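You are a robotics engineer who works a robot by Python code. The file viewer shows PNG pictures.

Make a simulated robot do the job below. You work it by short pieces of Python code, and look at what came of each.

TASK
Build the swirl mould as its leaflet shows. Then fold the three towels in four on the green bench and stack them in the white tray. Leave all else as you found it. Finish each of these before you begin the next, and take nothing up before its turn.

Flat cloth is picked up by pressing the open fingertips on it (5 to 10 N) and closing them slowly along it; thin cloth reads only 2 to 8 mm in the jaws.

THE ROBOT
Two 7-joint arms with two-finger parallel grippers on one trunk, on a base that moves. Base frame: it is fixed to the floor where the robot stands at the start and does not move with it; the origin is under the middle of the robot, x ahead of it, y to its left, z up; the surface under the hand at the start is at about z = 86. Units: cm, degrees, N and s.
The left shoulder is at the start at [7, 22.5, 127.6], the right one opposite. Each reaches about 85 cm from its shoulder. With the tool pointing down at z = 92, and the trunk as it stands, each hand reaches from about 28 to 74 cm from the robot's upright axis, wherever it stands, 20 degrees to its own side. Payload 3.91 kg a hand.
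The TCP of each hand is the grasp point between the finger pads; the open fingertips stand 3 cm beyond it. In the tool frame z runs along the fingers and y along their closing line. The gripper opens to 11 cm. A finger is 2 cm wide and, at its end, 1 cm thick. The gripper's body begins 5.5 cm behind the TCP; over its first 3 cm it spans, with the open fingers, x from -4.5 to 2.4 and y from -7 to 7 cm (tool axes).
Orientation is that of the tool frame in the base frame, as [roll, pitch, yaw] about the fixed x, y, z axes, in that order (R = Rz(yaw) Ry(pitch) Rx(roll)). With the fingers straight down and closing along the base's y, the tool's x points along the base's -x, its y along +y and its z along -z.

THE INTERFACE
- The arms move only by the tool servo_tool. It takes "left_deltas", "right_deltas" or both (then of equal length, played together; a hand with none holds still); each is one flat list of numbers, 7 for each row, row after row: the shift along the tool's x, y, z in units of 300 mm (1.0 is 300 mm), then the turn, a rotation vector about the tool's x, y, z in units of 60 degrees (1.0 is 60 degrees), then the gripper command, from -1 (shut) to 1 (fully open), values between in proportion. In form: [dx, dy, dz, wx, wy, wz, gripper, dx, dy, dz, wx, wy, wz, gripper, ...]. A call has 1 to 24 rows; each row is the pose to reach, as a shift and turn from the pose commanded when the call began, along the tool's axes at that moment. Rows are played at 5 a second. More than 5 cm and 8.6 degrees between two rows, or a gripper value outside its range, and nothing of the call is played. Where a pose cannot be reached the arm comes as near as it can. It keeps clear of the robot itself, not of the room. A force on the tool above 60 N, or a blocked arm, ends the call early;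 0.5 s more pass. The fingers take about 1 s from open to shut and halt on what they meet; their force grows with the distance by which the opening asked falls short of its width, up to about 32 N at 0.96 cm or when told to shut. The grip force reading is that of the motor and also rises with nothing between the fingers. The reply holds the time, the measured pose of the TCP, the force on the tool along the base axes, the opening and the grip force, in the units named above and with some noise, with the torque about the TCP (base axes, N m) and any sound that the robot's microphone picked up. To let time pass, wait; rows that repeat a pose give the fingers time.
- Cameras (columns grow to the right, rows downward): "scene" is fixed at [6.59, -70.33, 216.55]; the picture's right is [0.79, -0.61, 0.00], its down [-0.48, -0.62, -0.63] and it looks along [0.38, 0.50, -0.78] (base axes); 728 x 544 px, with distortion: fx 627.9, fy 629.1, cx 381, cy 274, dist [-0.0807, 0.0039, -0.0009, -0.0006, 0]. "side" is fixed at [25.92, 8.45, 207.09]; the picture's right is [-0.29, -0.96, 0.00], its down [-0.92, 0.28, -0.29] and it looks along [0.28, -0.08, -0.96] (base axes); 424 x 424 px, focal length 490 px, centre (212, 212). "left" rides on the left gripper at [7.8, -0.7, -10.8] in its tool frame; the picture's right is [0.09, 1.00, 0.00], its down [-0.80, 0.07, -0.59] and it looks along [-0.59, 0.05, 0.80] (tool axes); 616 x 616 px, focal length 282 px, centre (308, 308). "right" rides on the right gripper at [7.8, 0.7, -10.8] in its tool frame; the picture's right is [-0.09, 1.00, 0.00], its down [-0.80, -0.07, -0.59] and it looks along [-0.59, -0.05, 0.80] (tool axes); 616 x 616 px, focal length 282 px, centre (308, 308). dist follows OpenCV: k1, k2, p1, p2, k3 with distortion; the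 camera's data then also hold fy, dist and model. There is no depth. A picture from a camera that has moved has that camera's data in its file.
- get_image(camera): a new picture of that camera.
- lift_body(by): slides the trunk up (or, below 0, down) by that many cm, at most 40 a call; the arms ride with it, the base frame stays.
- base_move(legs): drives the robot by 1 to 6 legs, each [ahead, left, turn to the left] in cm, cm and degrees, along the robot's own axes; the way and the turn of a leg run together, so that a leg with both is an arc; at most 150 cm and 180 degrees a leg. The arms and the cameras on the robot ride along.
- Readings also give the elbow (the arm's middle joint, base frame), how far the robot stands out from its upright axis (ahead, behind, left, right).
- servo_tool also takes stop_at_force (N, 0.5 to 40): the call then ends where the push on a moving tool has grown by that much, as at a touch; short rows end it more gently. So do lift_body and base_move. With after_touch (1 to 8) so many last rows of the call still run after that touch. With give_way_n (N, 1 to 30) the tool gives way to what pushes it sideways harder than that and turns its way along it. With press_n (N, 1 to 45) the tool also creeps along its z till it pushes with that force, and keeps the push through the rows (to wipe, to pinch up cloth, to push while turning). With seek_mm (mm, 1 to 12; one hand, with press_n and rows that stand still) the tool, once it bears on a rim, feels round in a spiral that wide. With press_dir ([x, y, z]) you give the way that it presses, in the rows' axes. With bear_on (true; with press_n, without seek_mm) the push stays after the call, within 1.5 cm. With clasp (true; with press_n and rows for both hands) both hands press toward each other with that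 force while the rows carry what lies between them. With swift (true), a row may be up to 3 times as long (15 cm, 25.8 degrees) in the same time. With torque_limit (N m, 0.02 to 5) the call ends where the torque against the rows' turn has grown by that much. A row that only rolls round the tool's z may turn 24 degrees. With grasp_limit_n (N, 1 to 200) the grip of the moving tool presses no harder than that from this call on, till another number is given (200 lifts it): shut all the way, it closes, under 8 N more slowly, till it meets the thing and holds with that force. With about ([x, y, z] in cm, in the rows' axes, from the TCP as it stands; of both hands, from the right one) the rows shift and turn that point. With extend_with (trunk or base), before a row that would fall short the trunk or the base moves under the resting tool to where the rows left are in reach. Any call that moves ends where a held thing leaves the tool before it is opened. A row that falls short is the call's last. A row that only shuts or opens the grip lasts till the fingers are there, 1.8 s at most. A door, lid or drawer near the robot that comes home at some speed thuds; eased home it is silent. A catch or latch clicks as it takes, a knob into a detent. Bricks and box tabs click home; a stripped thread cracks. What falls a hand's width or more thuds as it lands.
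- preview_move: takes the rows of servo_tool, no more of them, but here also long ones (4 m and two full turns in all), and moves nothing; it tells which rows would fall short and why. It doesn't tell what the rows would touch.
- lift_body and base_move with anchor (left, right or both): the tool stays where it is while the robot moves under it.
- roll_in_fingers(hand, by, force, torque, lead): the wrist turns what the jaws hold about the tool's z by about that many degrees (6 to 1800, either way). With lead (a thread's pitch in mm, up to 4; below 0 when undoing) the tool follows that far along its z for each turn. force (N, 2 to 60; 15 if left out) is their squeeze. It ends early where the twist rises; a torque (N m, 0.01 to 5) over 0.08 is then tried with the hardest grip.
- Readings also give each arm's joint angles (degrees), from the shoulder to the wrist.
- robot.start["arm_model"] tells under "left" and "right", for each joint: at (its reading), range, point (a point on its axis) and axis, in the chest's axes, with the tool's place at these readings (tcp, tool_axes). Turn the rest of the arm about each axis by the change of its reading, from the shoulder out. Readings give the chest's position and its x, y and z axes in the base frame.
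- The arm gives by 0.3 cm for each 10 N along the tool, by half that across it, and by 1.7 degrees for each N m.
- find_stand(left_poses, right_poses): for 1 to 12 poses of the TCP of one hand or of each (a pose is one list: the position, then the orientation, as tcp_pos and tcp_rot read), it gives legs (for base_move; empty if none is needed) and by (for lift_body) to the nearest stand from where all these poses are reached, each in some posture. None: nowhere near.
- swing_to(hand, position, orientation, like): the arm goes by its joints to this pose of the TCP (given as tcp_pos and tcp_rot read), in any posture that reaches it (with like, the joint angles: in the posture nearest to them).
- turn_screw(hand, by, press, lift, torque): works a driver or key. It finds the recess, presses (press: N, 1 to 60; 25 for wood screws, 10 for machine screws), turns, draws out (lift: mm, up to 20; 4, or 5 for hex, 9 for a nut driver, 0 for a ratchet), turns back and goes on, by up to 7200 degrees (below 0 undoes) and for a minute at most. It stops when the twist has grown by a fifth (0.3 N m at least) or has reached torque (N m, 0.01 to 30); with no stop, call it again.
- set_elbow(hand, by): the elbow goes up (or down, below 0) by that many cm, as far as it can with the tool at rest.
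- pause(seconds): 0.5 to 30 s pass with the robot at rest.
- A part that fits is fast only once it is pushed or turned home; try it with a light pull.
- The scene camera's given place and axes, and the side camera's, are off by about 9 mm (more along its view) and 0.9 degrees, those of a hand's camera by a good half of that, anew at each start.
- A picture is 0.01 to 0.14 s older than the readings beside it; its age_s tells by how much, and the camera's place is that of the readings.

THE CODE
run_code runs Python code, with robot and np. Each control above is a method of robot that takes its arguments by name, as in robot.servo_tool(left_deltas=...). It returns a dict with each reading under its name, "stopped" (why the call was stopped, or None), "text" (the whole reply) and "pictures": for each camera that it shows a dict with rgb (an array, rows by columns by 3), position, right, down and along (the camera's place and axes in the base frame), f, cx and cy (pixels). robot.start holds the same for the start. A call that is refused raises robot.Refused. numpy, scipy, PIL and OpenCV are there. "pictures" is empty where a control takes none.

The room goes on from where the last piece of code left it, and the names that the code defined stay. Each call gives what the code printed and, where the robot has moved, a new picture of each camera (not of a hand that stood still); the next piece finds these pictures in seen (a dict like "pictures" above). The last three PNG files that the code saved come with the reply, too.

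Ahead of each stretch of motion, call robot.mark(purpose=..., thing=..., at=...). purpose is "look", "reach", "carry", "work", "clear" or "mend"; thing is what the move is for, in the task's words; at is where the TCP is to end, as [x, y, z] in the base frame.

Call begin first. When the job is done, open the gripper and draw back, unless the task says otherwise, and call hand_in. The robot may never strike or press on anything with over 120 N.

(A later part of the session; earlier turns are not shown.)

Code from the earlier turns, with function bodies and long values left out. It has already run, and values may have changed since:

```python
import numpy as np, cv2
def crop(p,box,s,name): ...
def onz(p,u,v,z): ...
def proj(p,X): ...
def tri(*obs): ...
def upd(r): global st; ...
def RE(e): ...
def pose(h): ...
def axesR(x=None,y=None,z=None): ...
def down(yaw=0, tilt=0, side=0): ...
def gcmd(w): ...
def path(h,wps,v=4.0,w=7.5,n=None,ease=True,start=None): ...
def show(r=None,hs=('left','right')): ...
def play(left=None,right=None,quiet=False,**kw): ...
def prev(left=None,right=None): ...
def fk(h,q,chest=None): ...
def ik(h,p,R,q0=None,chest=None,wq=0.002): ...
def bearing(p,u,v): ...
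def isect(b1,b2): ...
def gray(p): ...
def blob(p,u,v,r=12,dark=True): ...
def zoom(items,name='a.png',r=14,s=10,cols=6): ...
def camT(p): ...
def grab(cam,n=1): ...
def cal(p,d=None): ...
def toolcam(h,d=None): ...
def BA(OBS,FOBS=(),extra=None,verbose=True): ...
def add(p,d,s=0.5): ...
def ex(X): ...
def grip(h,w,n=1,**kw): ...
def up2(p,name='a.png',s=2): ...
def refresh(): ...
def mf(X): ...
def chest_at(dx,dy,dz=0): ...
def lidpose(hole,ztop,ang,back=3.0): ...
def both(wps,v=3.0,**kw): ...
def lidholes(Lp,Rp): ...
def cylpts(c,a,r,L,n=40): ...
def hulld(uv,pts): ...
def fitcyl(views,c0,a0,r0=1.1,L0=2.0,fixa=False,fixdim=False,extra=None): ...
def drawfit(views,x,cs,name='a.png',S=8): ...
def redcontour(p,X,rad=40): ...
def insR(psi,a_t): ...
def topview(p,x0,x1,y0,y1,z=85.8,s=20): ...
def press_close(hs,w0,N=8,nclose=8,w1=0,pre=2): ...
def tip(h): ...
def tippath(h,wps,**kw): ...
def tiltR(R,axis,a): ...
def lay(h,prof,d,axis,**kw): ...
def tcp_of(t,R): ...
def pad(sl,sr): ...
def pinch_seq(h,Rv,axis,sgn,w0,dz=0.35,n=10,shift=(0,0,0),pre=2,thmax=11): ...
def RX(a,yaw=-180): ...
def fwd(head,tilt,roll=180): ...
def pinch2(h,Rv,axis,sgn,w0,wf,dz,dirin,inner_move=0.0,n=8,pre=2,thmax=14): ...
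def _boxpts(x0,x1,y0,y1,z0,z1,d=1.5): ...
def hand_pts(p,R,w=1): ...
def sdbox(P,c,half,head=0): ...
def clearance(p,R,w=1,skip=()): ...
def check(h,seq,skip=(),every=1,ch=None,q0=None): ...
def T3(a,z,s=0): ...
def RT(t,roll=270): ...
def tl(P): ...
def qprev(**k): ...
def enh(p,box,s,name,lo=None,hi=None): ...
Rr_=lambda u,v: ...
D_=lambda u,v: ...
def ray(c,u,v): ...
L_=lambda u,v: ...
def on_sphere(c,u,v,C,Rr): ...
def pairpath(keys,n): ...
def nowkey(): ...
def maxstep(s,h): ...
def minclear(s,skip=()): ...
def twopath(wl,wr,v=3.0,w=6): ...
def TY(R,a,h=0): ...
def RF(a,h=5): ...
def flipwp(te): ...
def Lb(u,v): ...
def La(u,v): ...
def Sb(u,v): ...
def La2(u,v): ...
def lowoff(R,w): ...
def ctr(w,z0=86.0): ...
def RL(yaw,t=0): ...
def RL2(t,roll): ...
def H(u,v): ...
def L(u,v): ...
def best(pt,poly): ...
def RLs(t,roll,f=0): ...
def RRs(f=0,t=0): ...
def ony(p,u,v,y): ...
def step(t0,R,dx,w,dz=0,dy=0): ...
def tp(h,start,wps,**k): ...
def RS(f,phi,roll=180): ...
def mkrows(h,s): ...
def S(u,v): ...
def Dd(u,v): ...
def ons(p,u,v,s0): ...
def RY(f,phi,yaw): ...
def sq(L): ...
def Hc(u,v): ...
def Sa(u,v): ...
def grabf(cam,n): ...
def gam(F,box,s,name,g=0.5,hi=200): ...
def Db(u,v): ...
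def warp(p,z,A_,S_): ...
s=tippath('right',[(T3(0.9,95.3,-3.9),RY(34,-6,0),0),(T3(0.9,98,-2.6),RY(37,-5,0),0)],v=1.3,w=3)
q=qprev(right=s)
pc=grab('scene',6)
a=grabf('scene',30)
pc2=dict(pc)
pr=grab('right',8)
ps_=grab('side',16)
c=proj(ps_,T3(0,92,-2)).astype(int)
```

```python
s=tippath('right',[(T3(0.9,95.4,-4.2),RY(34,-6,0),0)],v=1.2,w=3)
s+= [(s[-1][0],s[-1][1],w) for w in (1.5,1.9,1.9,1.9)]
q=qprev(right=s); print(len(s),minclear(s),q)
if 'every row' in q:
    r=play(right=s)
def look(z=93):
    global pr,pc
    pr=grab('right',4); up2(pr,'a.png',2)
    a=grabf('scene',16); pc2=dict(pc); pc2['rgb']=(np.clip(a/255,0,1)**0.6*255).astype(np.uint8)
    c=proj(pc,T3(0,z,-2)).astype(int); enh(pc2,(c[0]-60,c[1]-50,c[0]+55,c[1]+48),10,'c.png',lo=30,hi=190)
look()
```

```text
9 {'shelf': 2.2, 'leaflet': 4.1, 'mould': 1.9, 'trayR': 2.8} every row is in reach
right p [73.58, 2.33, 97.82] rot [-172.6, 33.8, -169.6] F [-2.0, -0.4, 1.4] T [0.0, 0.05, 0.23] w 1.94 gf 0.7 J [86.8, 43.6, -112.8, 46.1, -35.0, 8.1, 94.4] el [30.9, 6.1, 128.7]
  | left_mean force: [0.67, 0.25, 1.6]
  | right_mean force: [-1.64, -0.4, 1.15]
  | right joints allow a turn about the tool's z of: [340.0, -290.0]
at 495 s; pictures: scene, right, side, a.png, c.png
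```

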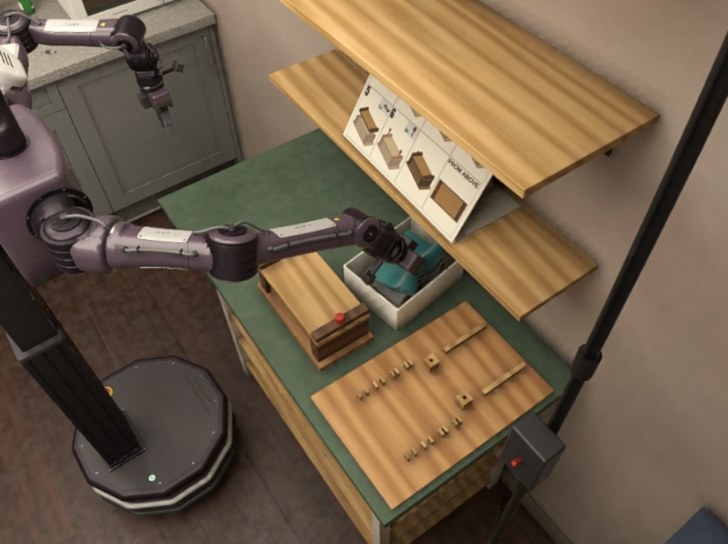

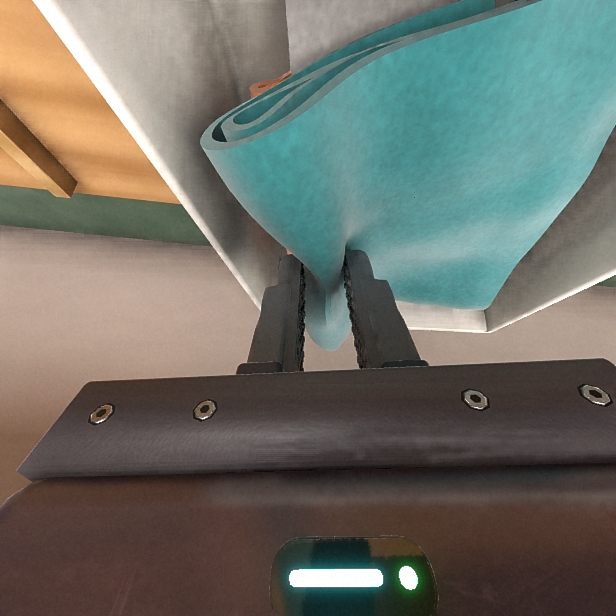

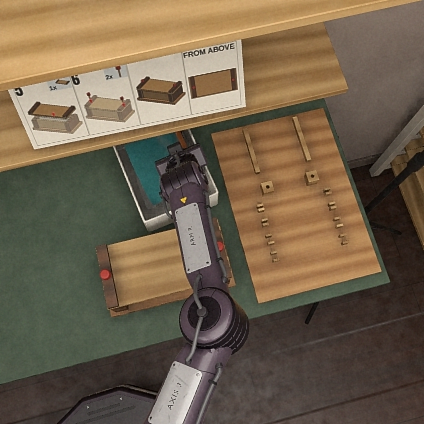

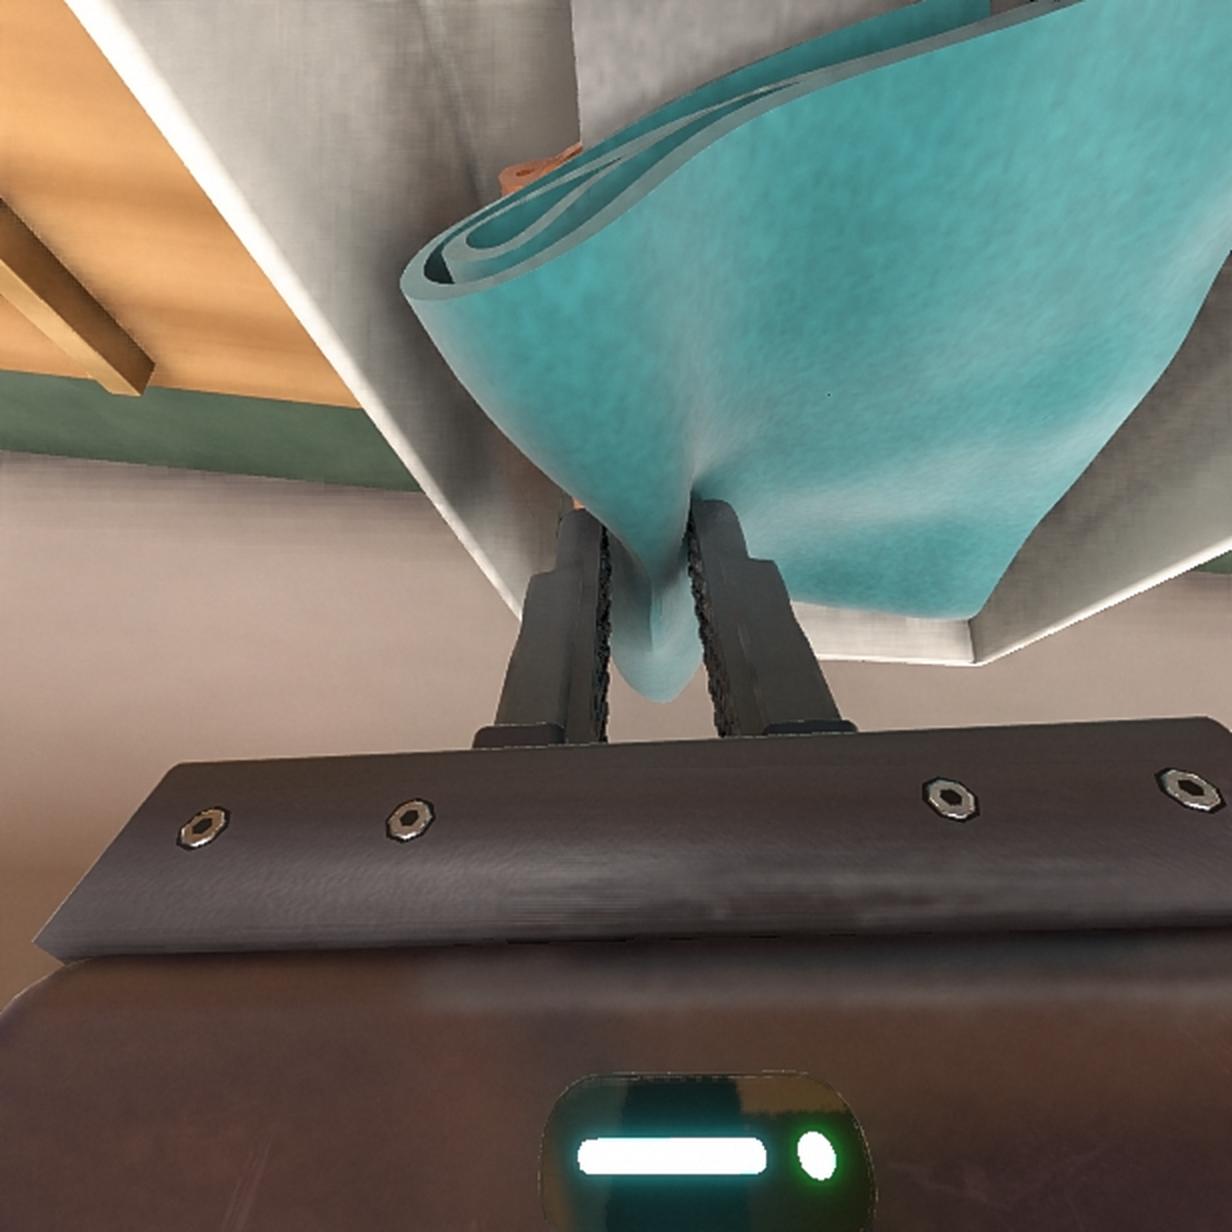

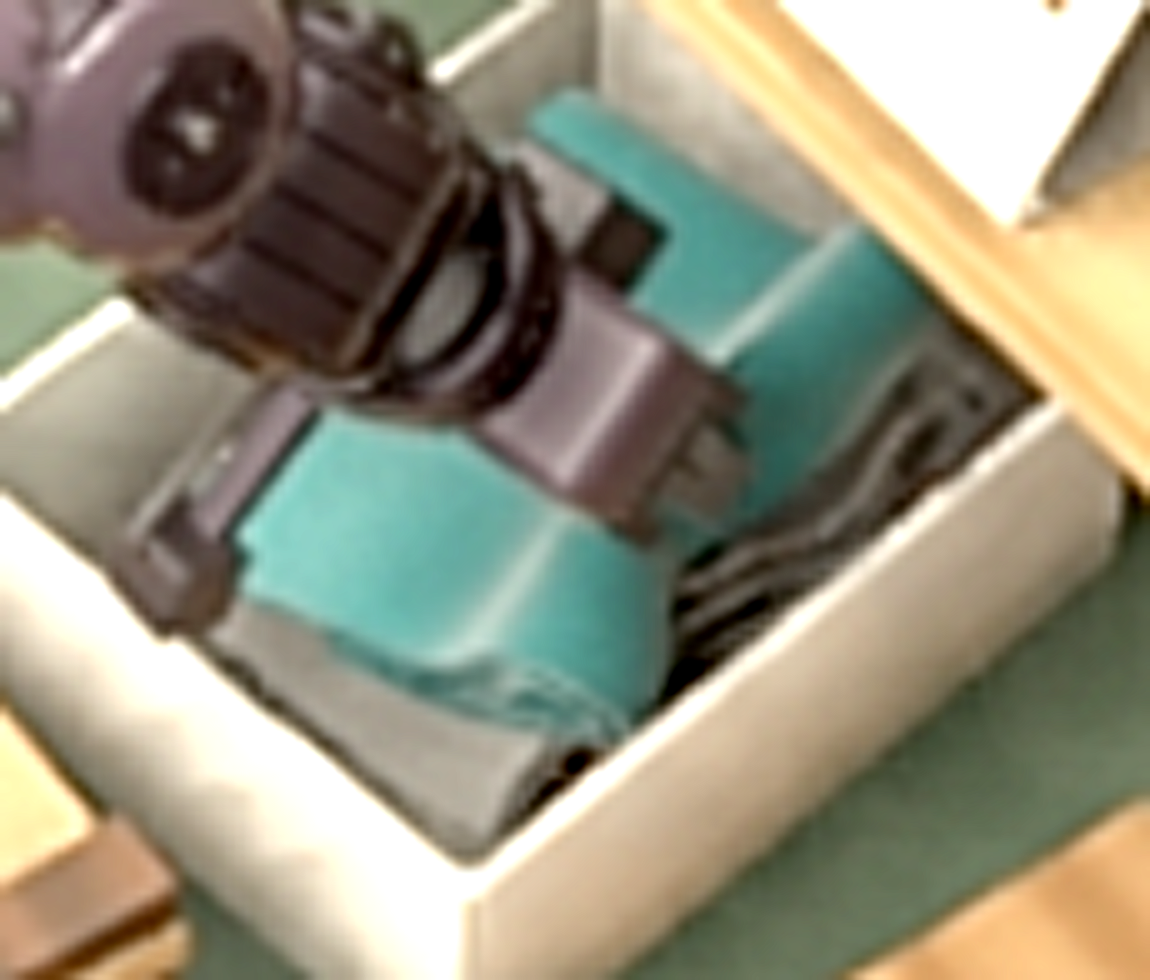

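```python
R=RY(34,-6,0); p=tcp_of(T3(0.9,95.4,-4.2),R)
r=play(right=[(p,R,w) for w in (1.5,1.0,0.4,0,0,0)])
look()
```

```text
right p [73.56, 2.35, 97.95] rot [-173.0, 33.9, -169.5] F [-2.7, -1.0, 0.7] T [0.18, -0.15, 0.06] w 1.07 gf 31.4 J [86.8, 43.8, -112.6, 46.1, -35.1, 8.5, 94.1] el [30.8, 6.0, 128.69]
  | left_mean force: [0.67, 0.25, 1.56]
  | right_mean force: [-1.84, -1.06, 0.37]
  | right joints allow a turn about the tool's z of: [340.0, -290.0]
at 497 s; pictures: scene, right, side, a.png, c.png
```

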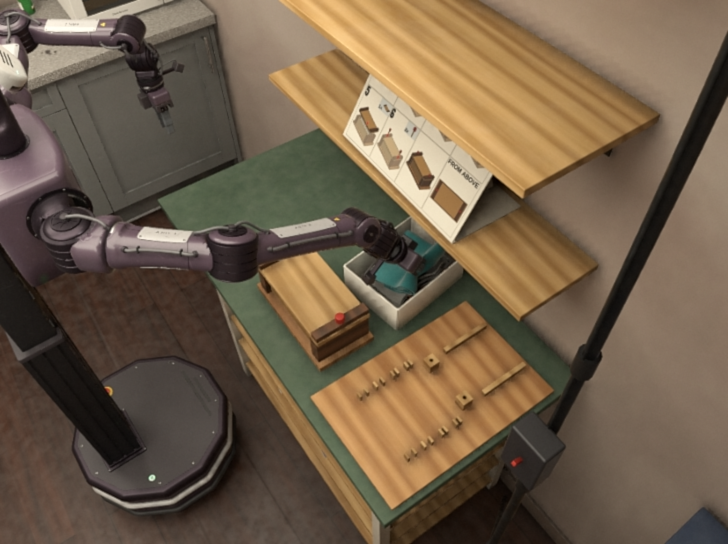

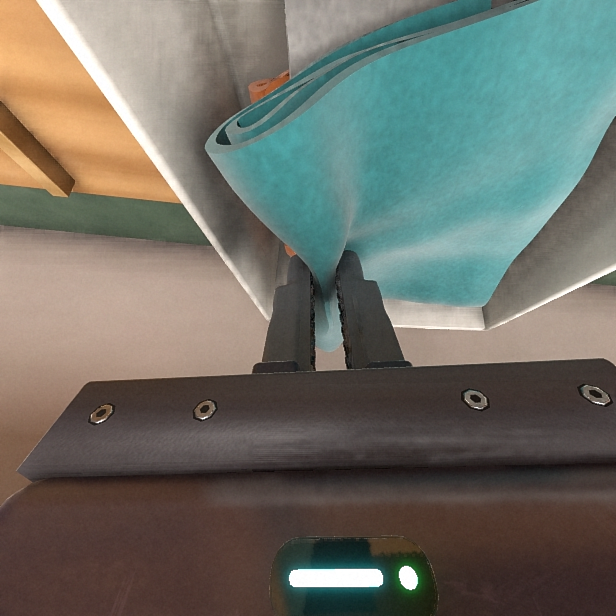

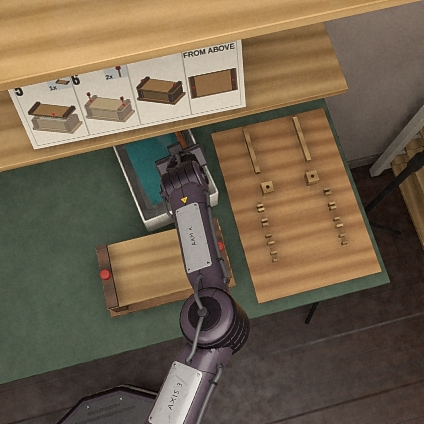

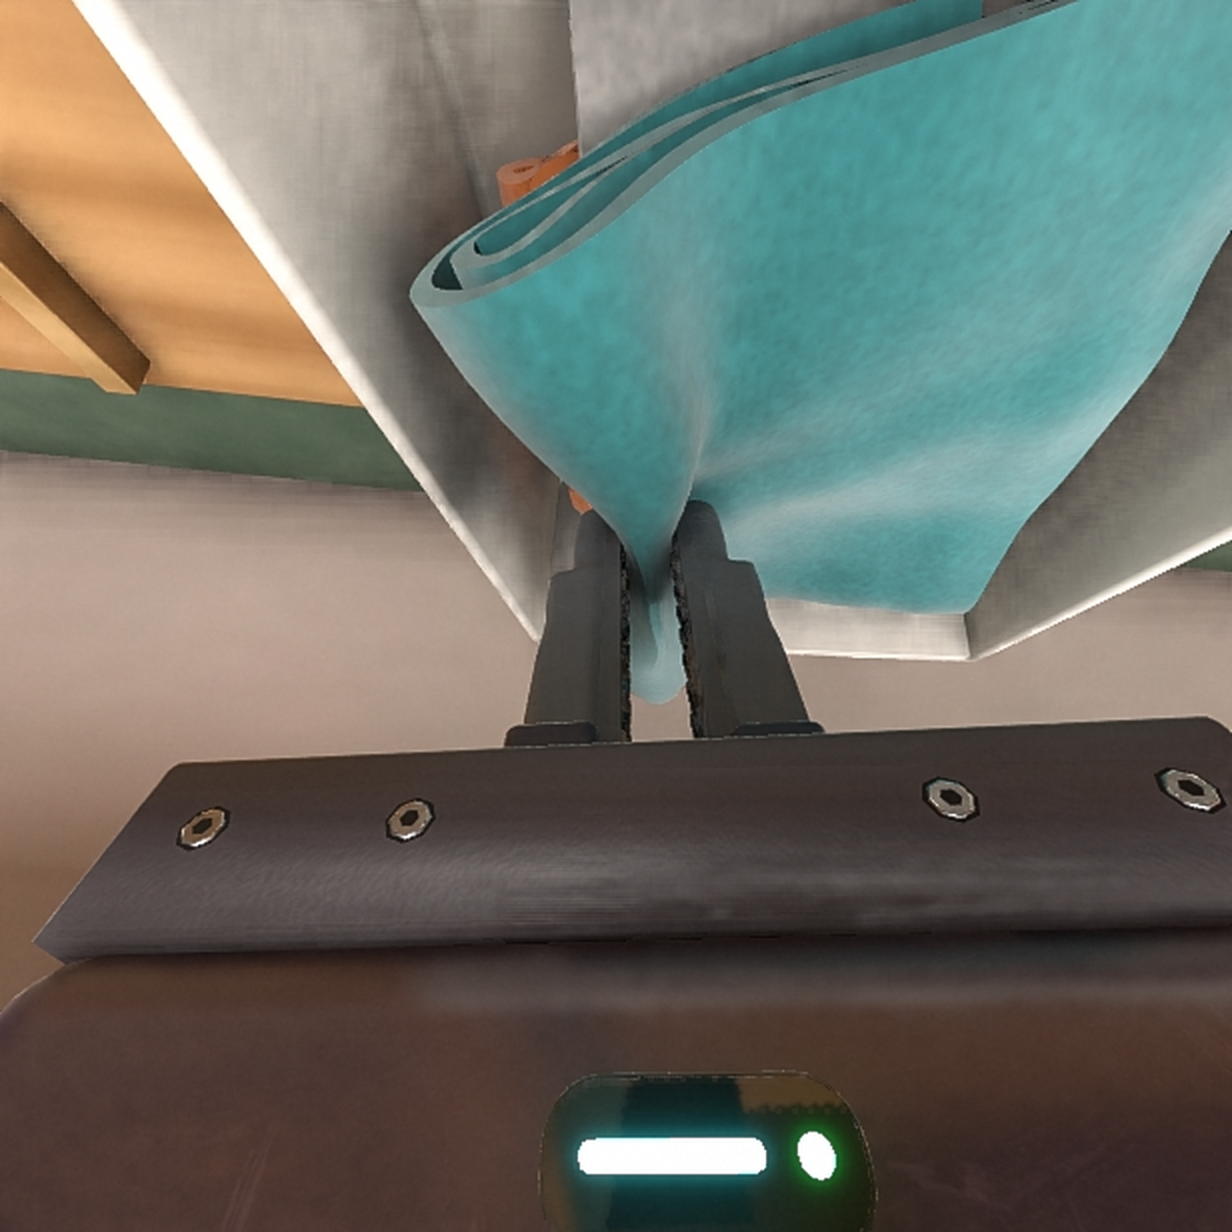

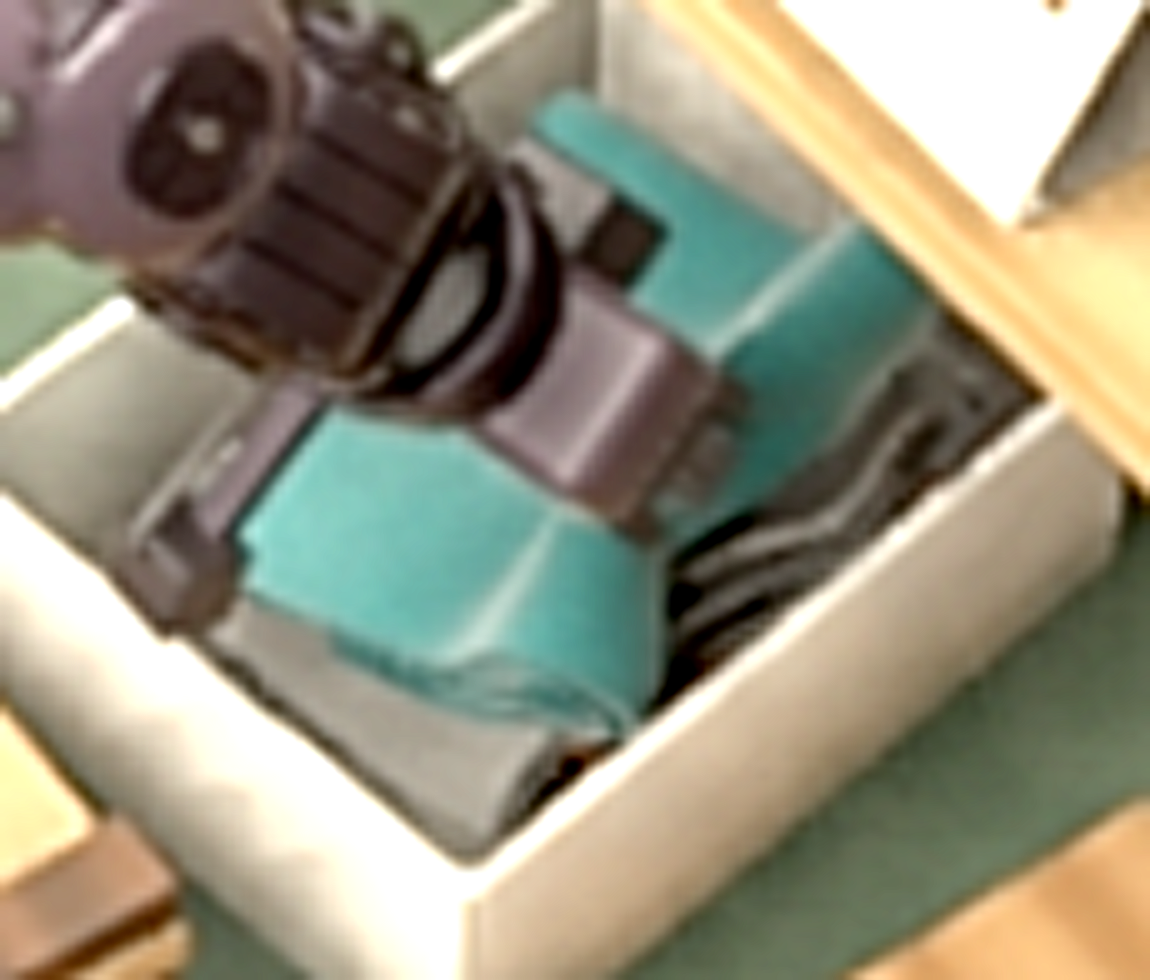

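```python
r=play(right=[(p,R,w) for w in (1.6,2.1,2.5,2.5,2.5)])
look()
```

```text
right p [73.54, 2.27, 97.92] rot [-173.1, 33.7, -169.6] F [-1.2, -1.1, 0.9] T [0.19, -0.01, 0.09] w 2.5 gf 0.1 J [86.8, 43.7, -112.6, 45.8, -35.3, 8.7, 94.1] el [30.8, 6.1, 128.7]
  | left_mean force: [0.67, 0.28, 1.6]
  | right_mean force: [-1.65, -1.3, 0.58]
  | right joints allow a turn about the tool's z of: [340.0, -290.0]
at 498 s; pictures: scene, right, side, a.png, c.png
```

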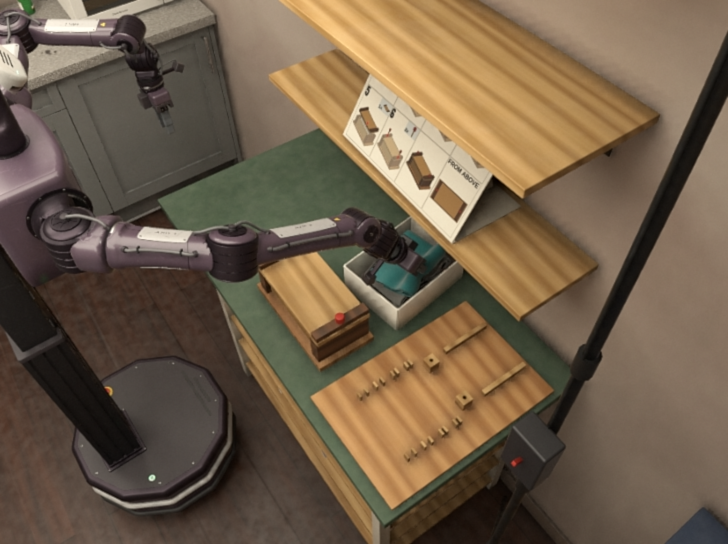

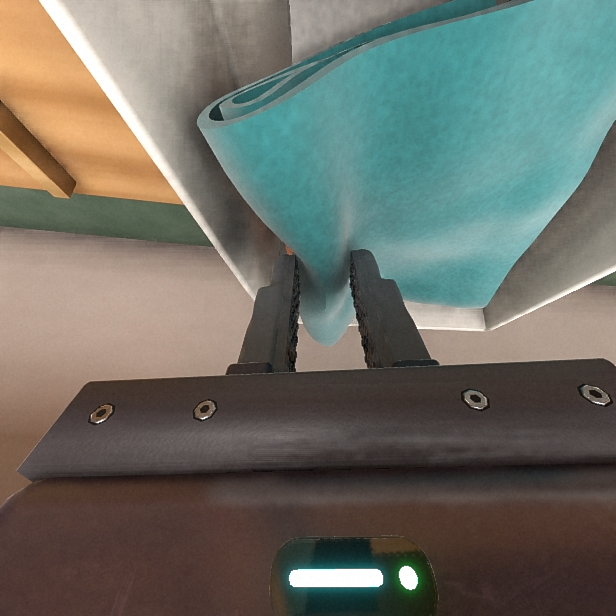

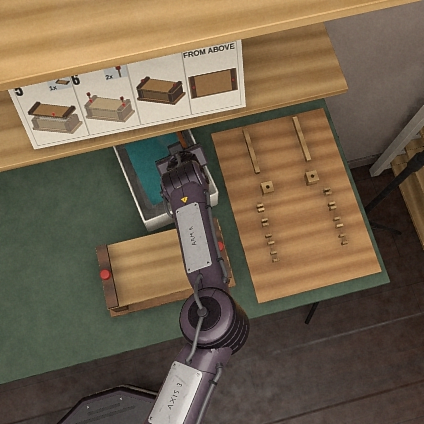

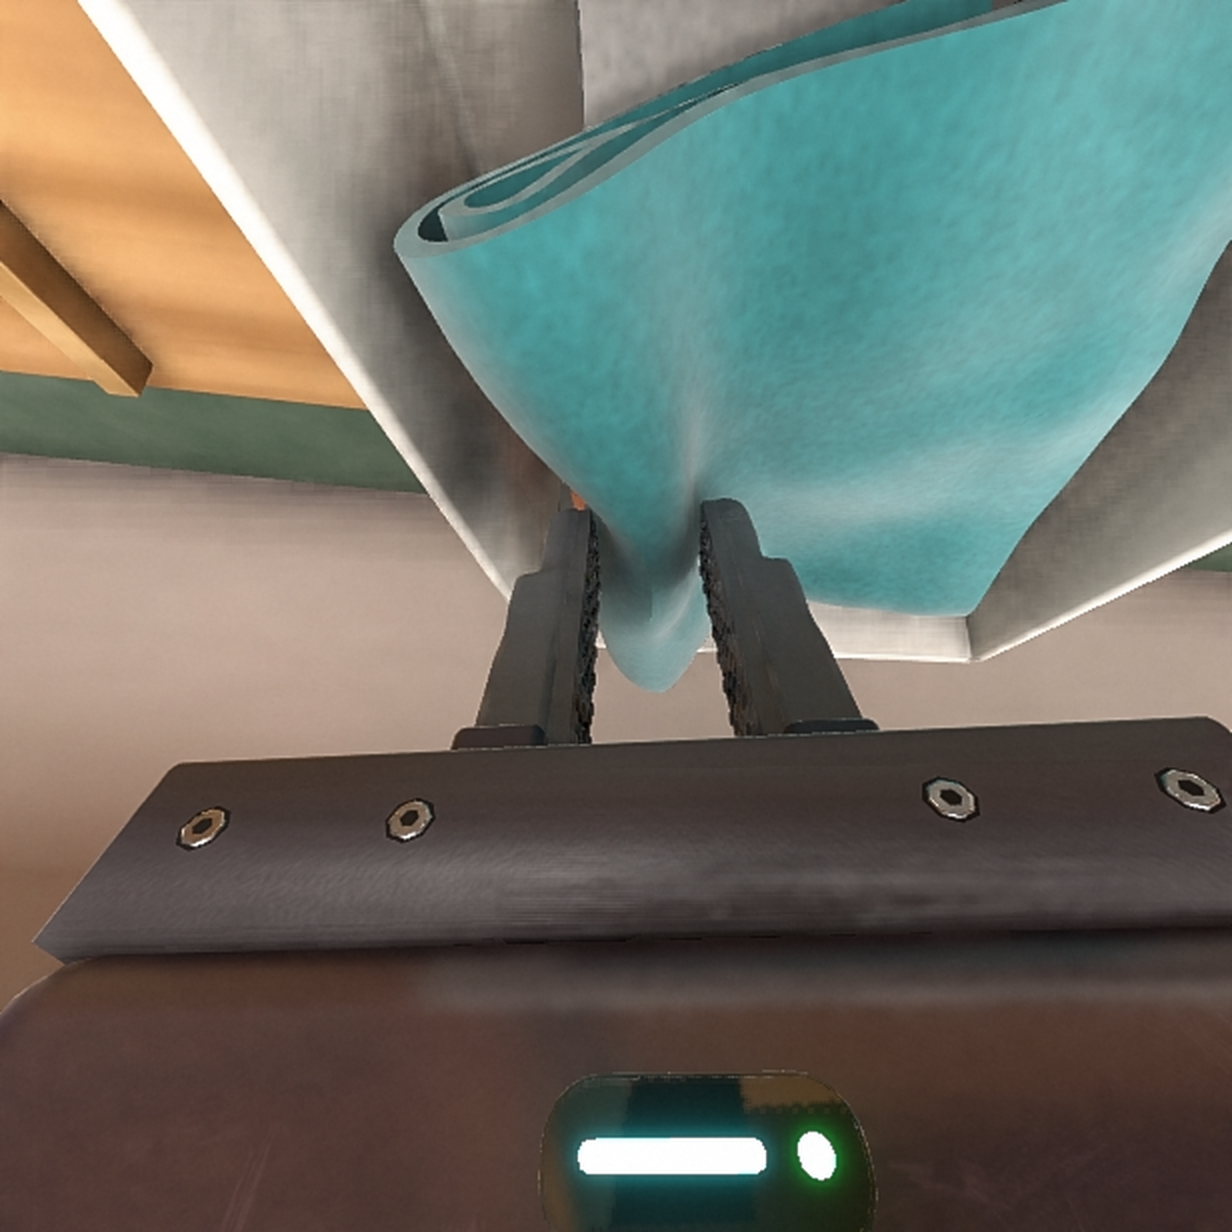

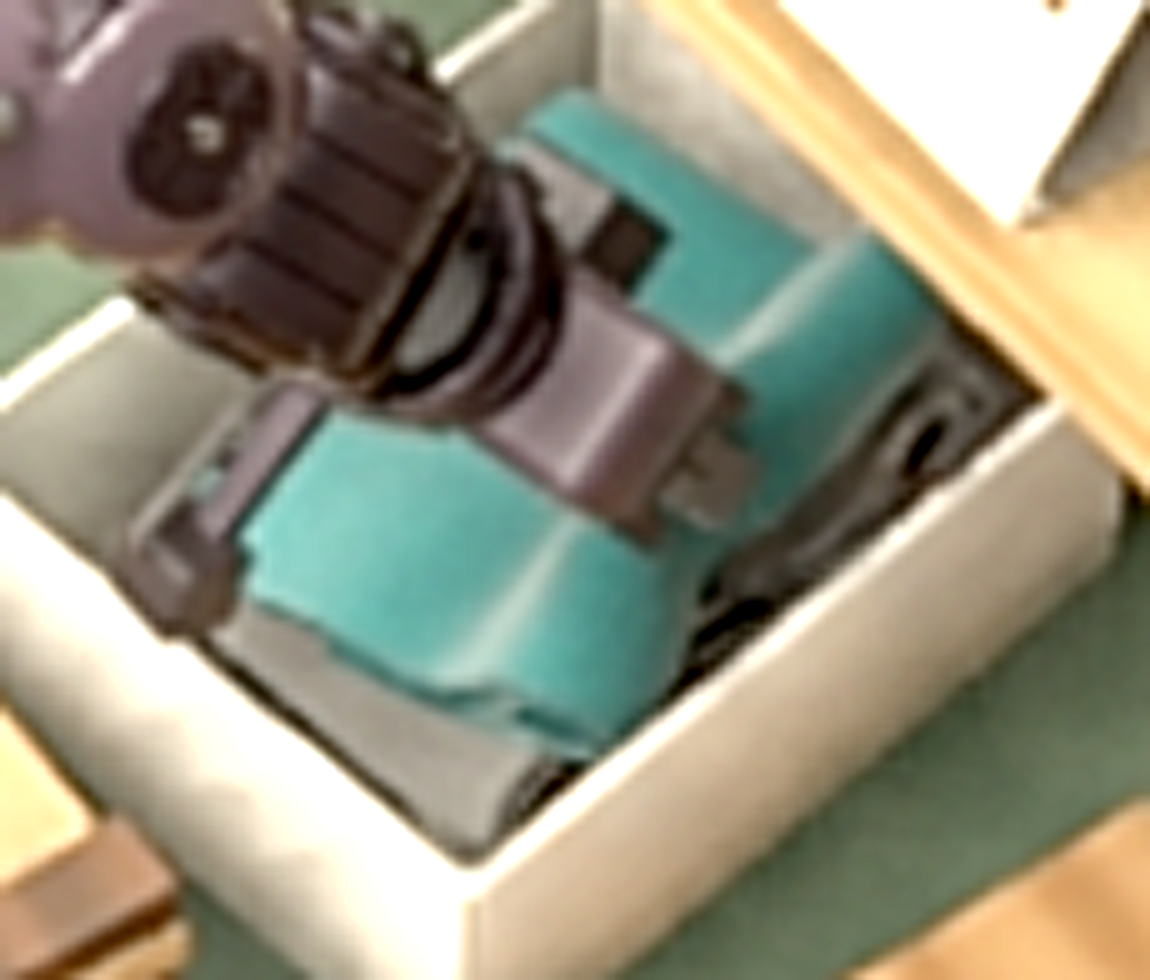

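```python
r=play(right=[(p,R,w) for w in (2.0,1.5,1.0,0.4,0,0,0)])
look()
```

```text
right p [73.61, 2.33, 97.84] rot [-172.7, 33.9, -169.5] F [-1.9, -1.0, 0.2] T [0.19, -0.09, 0.13] w 0.99 gf 29.3 J [86.6, 43.6, -112.5, 45.9, -35.1, 8.2, 94.1] el [30.9, 6.1, 128.6]
  | left_mean force: [0.66, 0.25, 1.6]
  | right_mean force: [-1.88, -1.3, 0.2]
  | right joints allow a turn about the tool's z of: [340.0, -290.0]
at 501 s; pictures: scene, right, side, a.png, c.png
```

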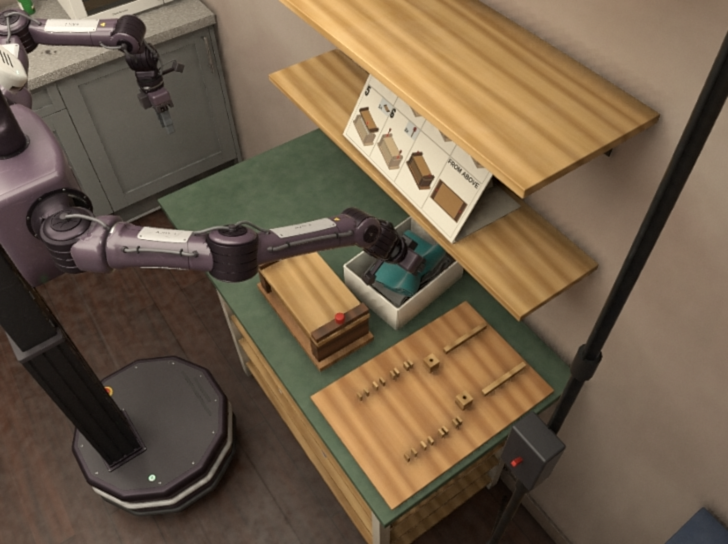

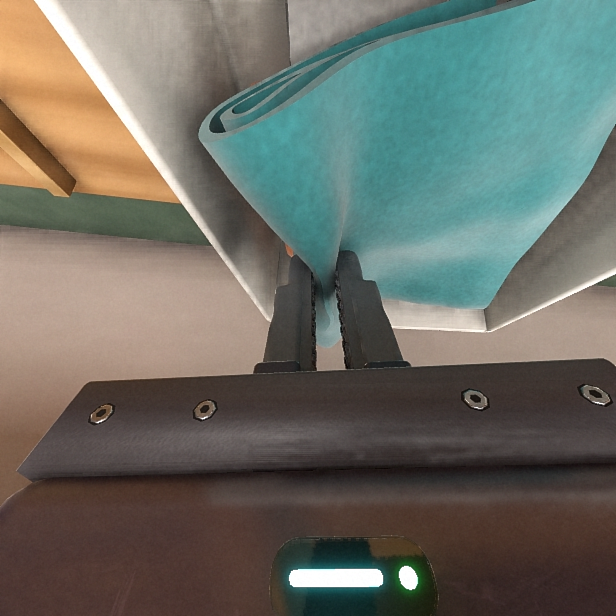

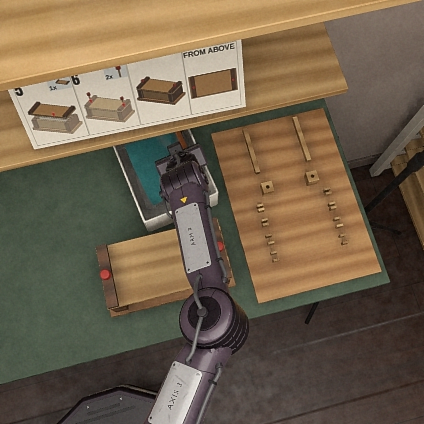

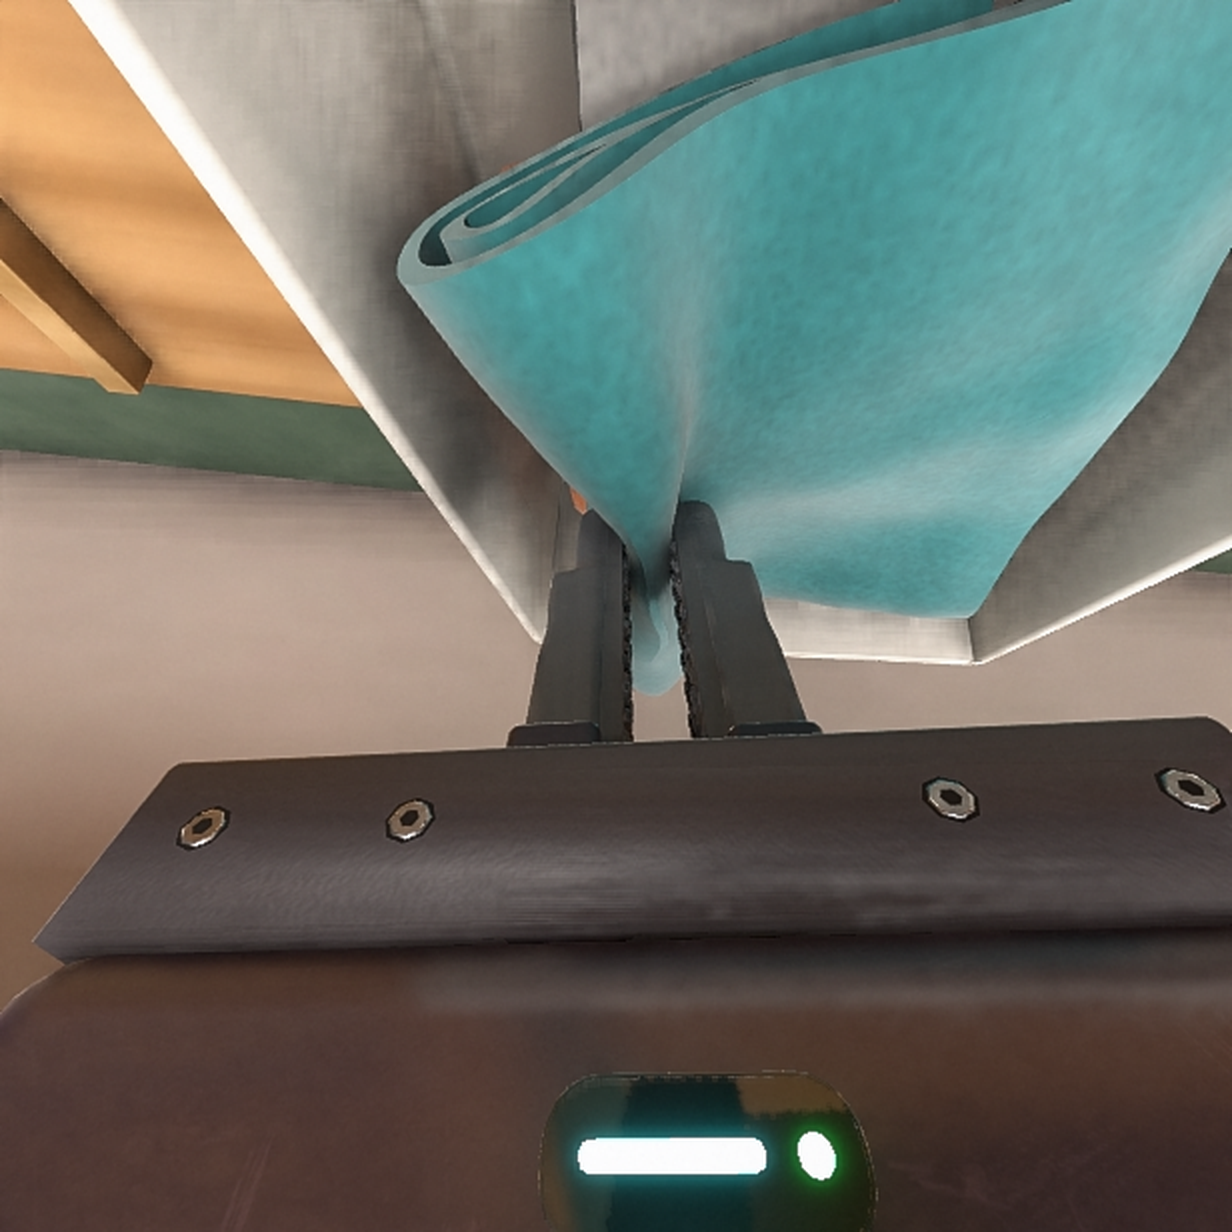

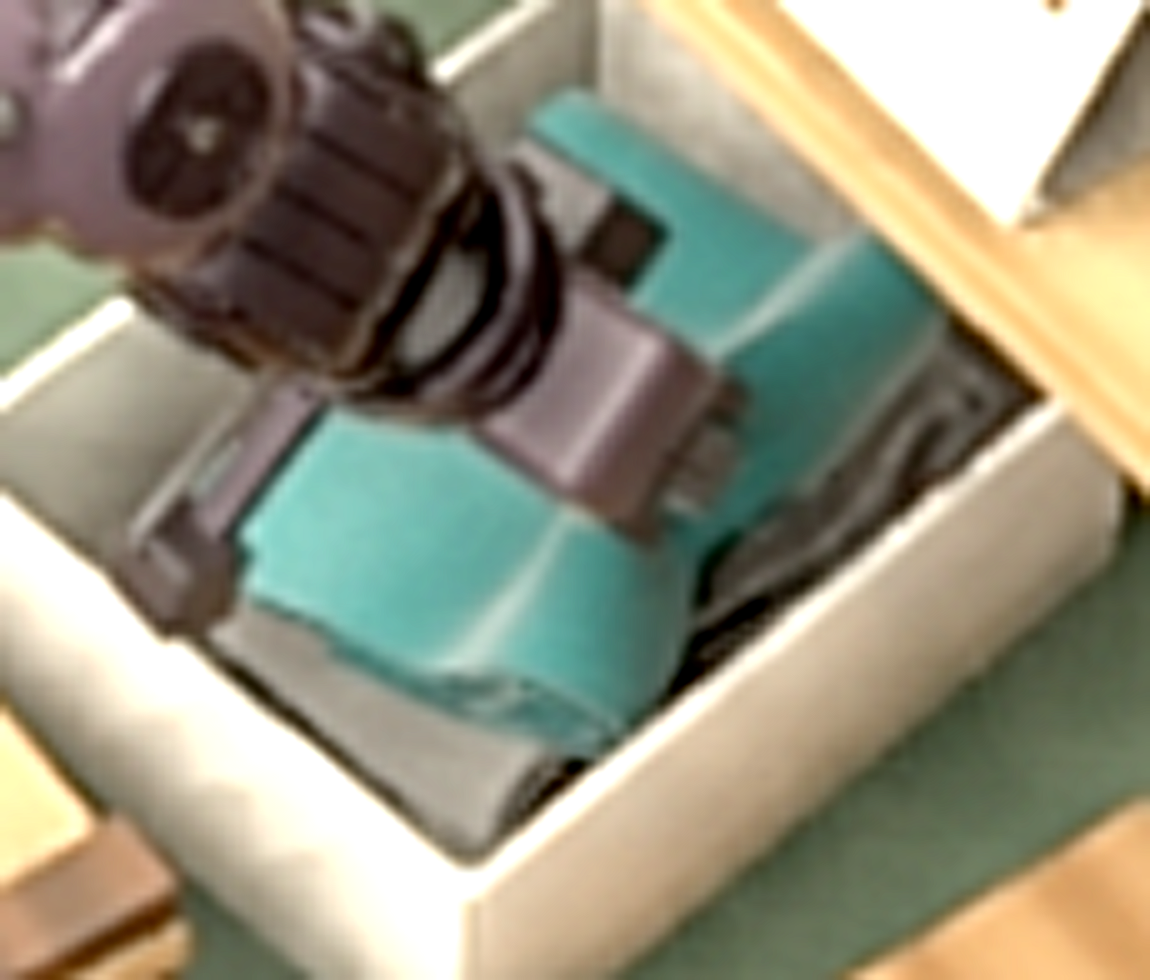

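```python
s=tippath('right',[(T3(0.9,99.2,-3.2),RY(38.5,-5,0),0)],v=1.2,w=3)
q=qprev(right=s); print(len(s),minclear(s),q)
if 'every row' in q and minclear(s).get('shelf',5)>1.2:
    r=play(right=s)
look(95)
```

```text
5 {'shelf': 1.8, 'leaflet': 3.7, 'mould': 2.1, 'trayR': 3.5} every row is in reach
right p [73.24, 3.25, 101.54] rot [-173.1, 38.2, -169.4] F [-2.2, -1.2, -0.6] T [0.12, -0.27, -0.11] w 0.99 gf 29.2 J [92.0, 50.0, -113.3, 57.3, -33.6, 4.2, 96.4] el [28.6, 3.7, 130.5]
  | right joints allow a turn about the tool's z of: [350.0, -290.0]
at 502 s; pictures: scene, right, side, a.png, c.png
```

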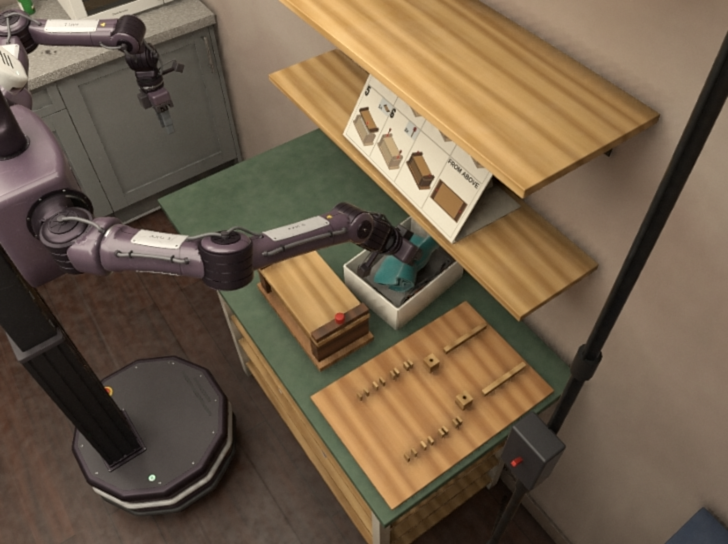

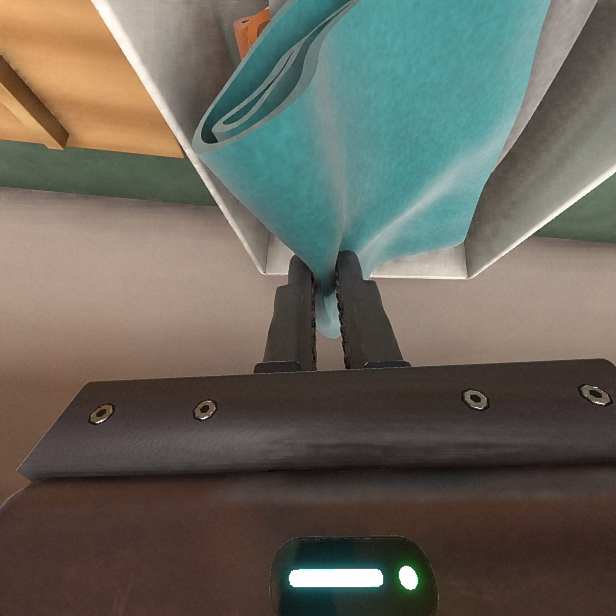

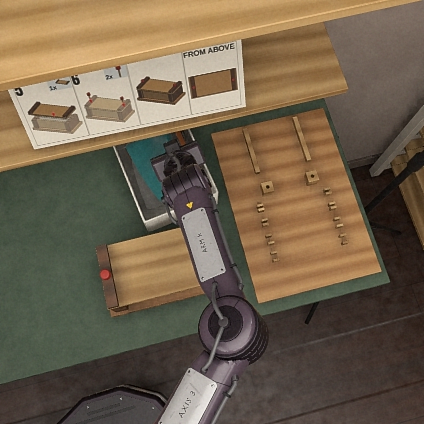

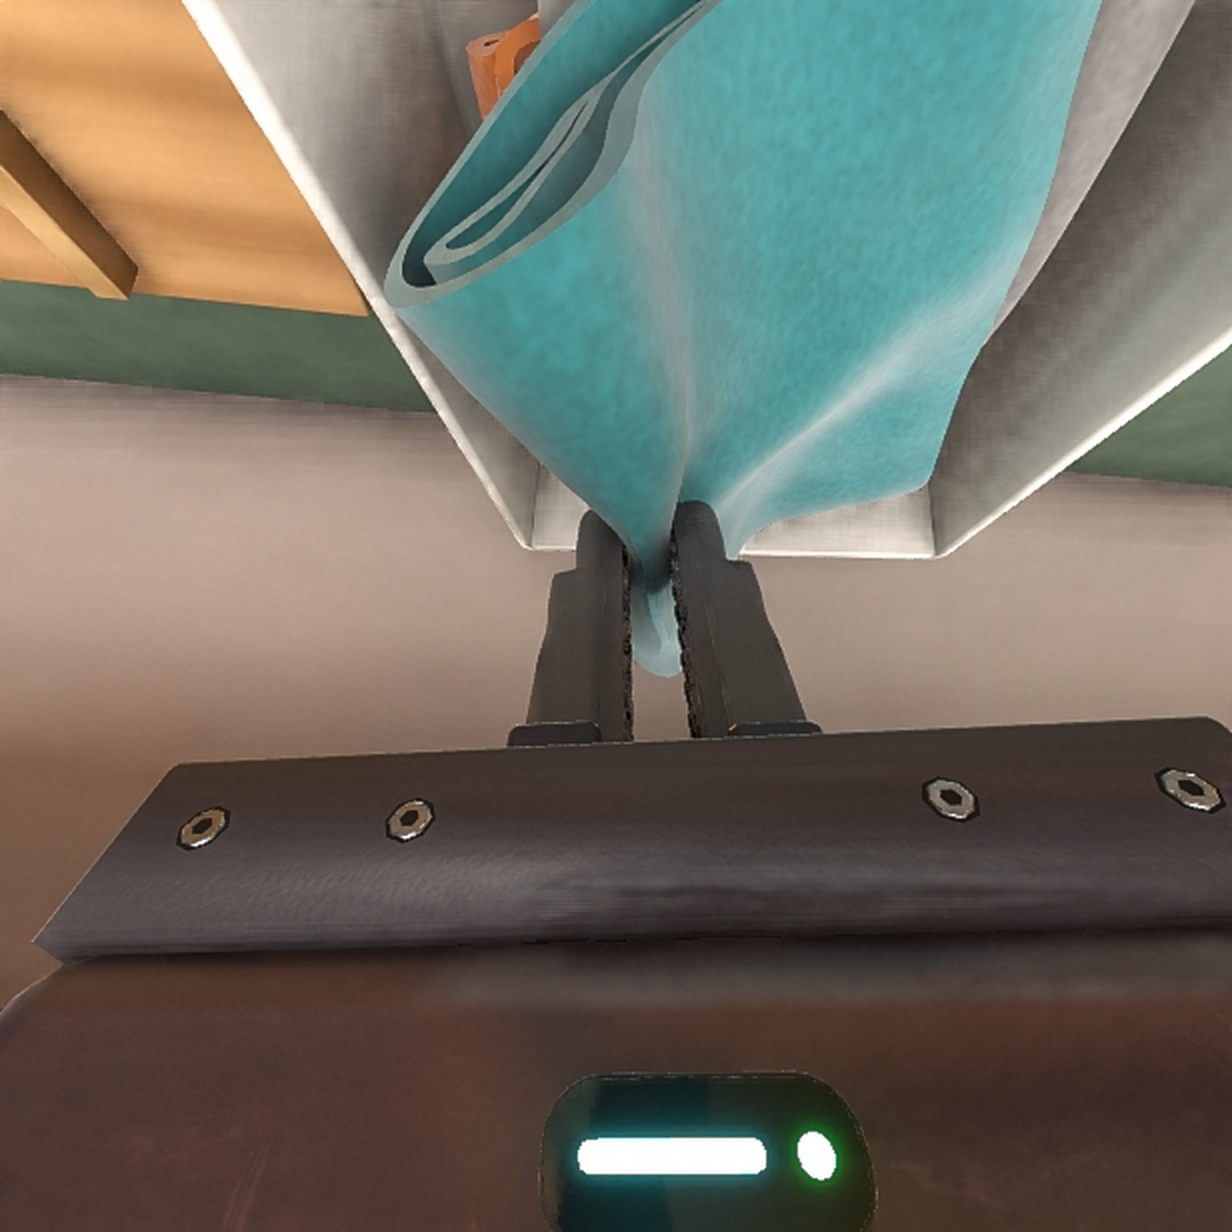

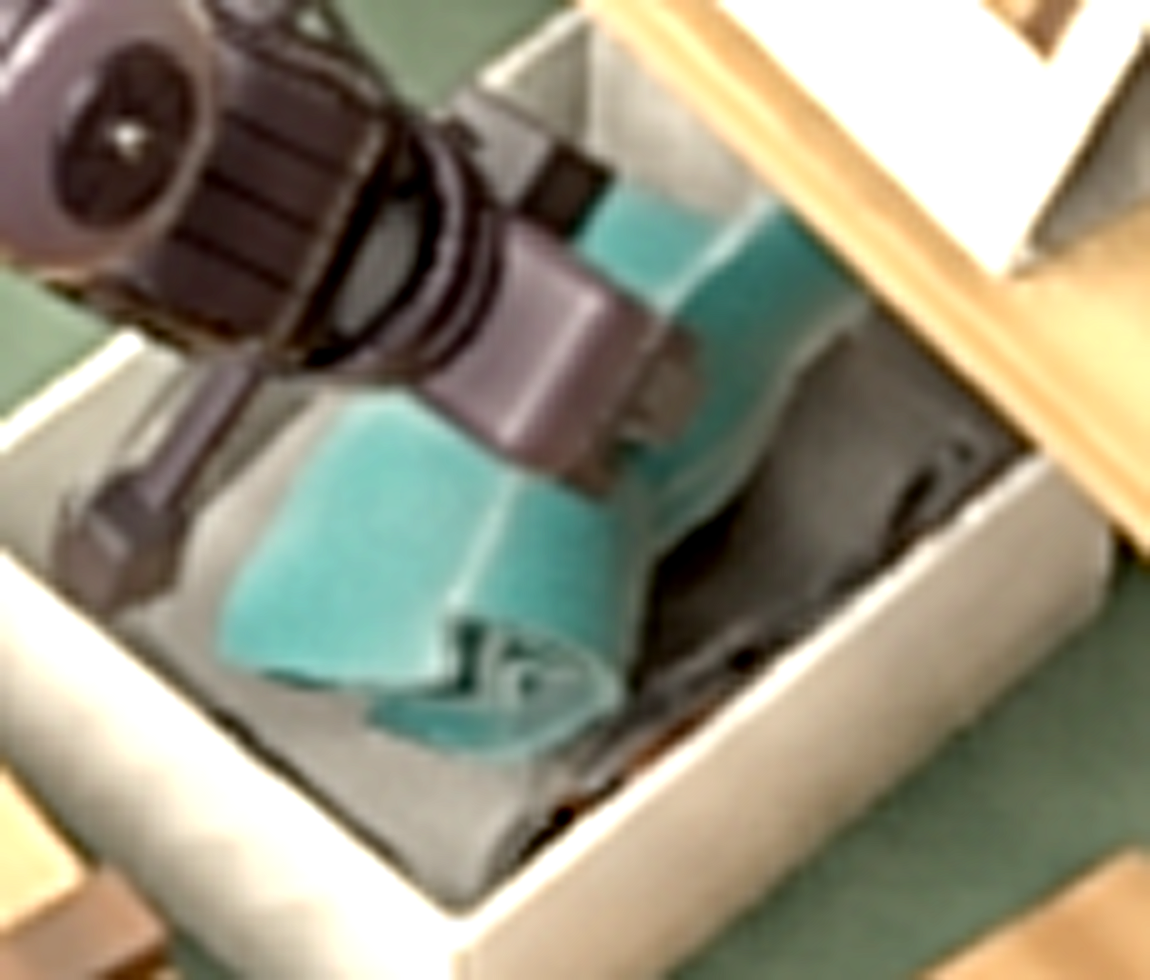

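```python
R=RY(34.5,-6,0)
s=tippath('right',[(T3(0.9,95.7,-4.2),R,0)],v=1.3,w=3); p=s[-1][0]
s+= [(p,R,w) for w in (1.5,2.0,2.0,2.0)]
q=qprev(right=s); print(len(s),minclear(s),q)
if 'every row' in q:
    r=play(right=s)
look()
```

```text
9 {'shelf': 1.8, 'leaflet': 3.9, 'mould': 2.0, 'trayR': 2.8} every row is in reach
right p [73.55, 2.27, 98.19] rot [-172.7, 34.2, -169.4] F [-1.8, -2.1, -0.2] T [0.2, -0.13, 0.34] w 1.97 gf 0.6 J [87.9, 44.3, -113.9, 47.3, -34.6, 8.3, 95.0] el [30.6, 5.8, 128.9]
  | left_mean force: [0.95, -0.1, 1.56]
  | right_mean force: [-1.85, -1.9, -0.03]
  | right joints allow a turn about the tool's z of: [340.0, -290.0]
at 505 s; pictures: scene, right, side, a.png, c.png
```

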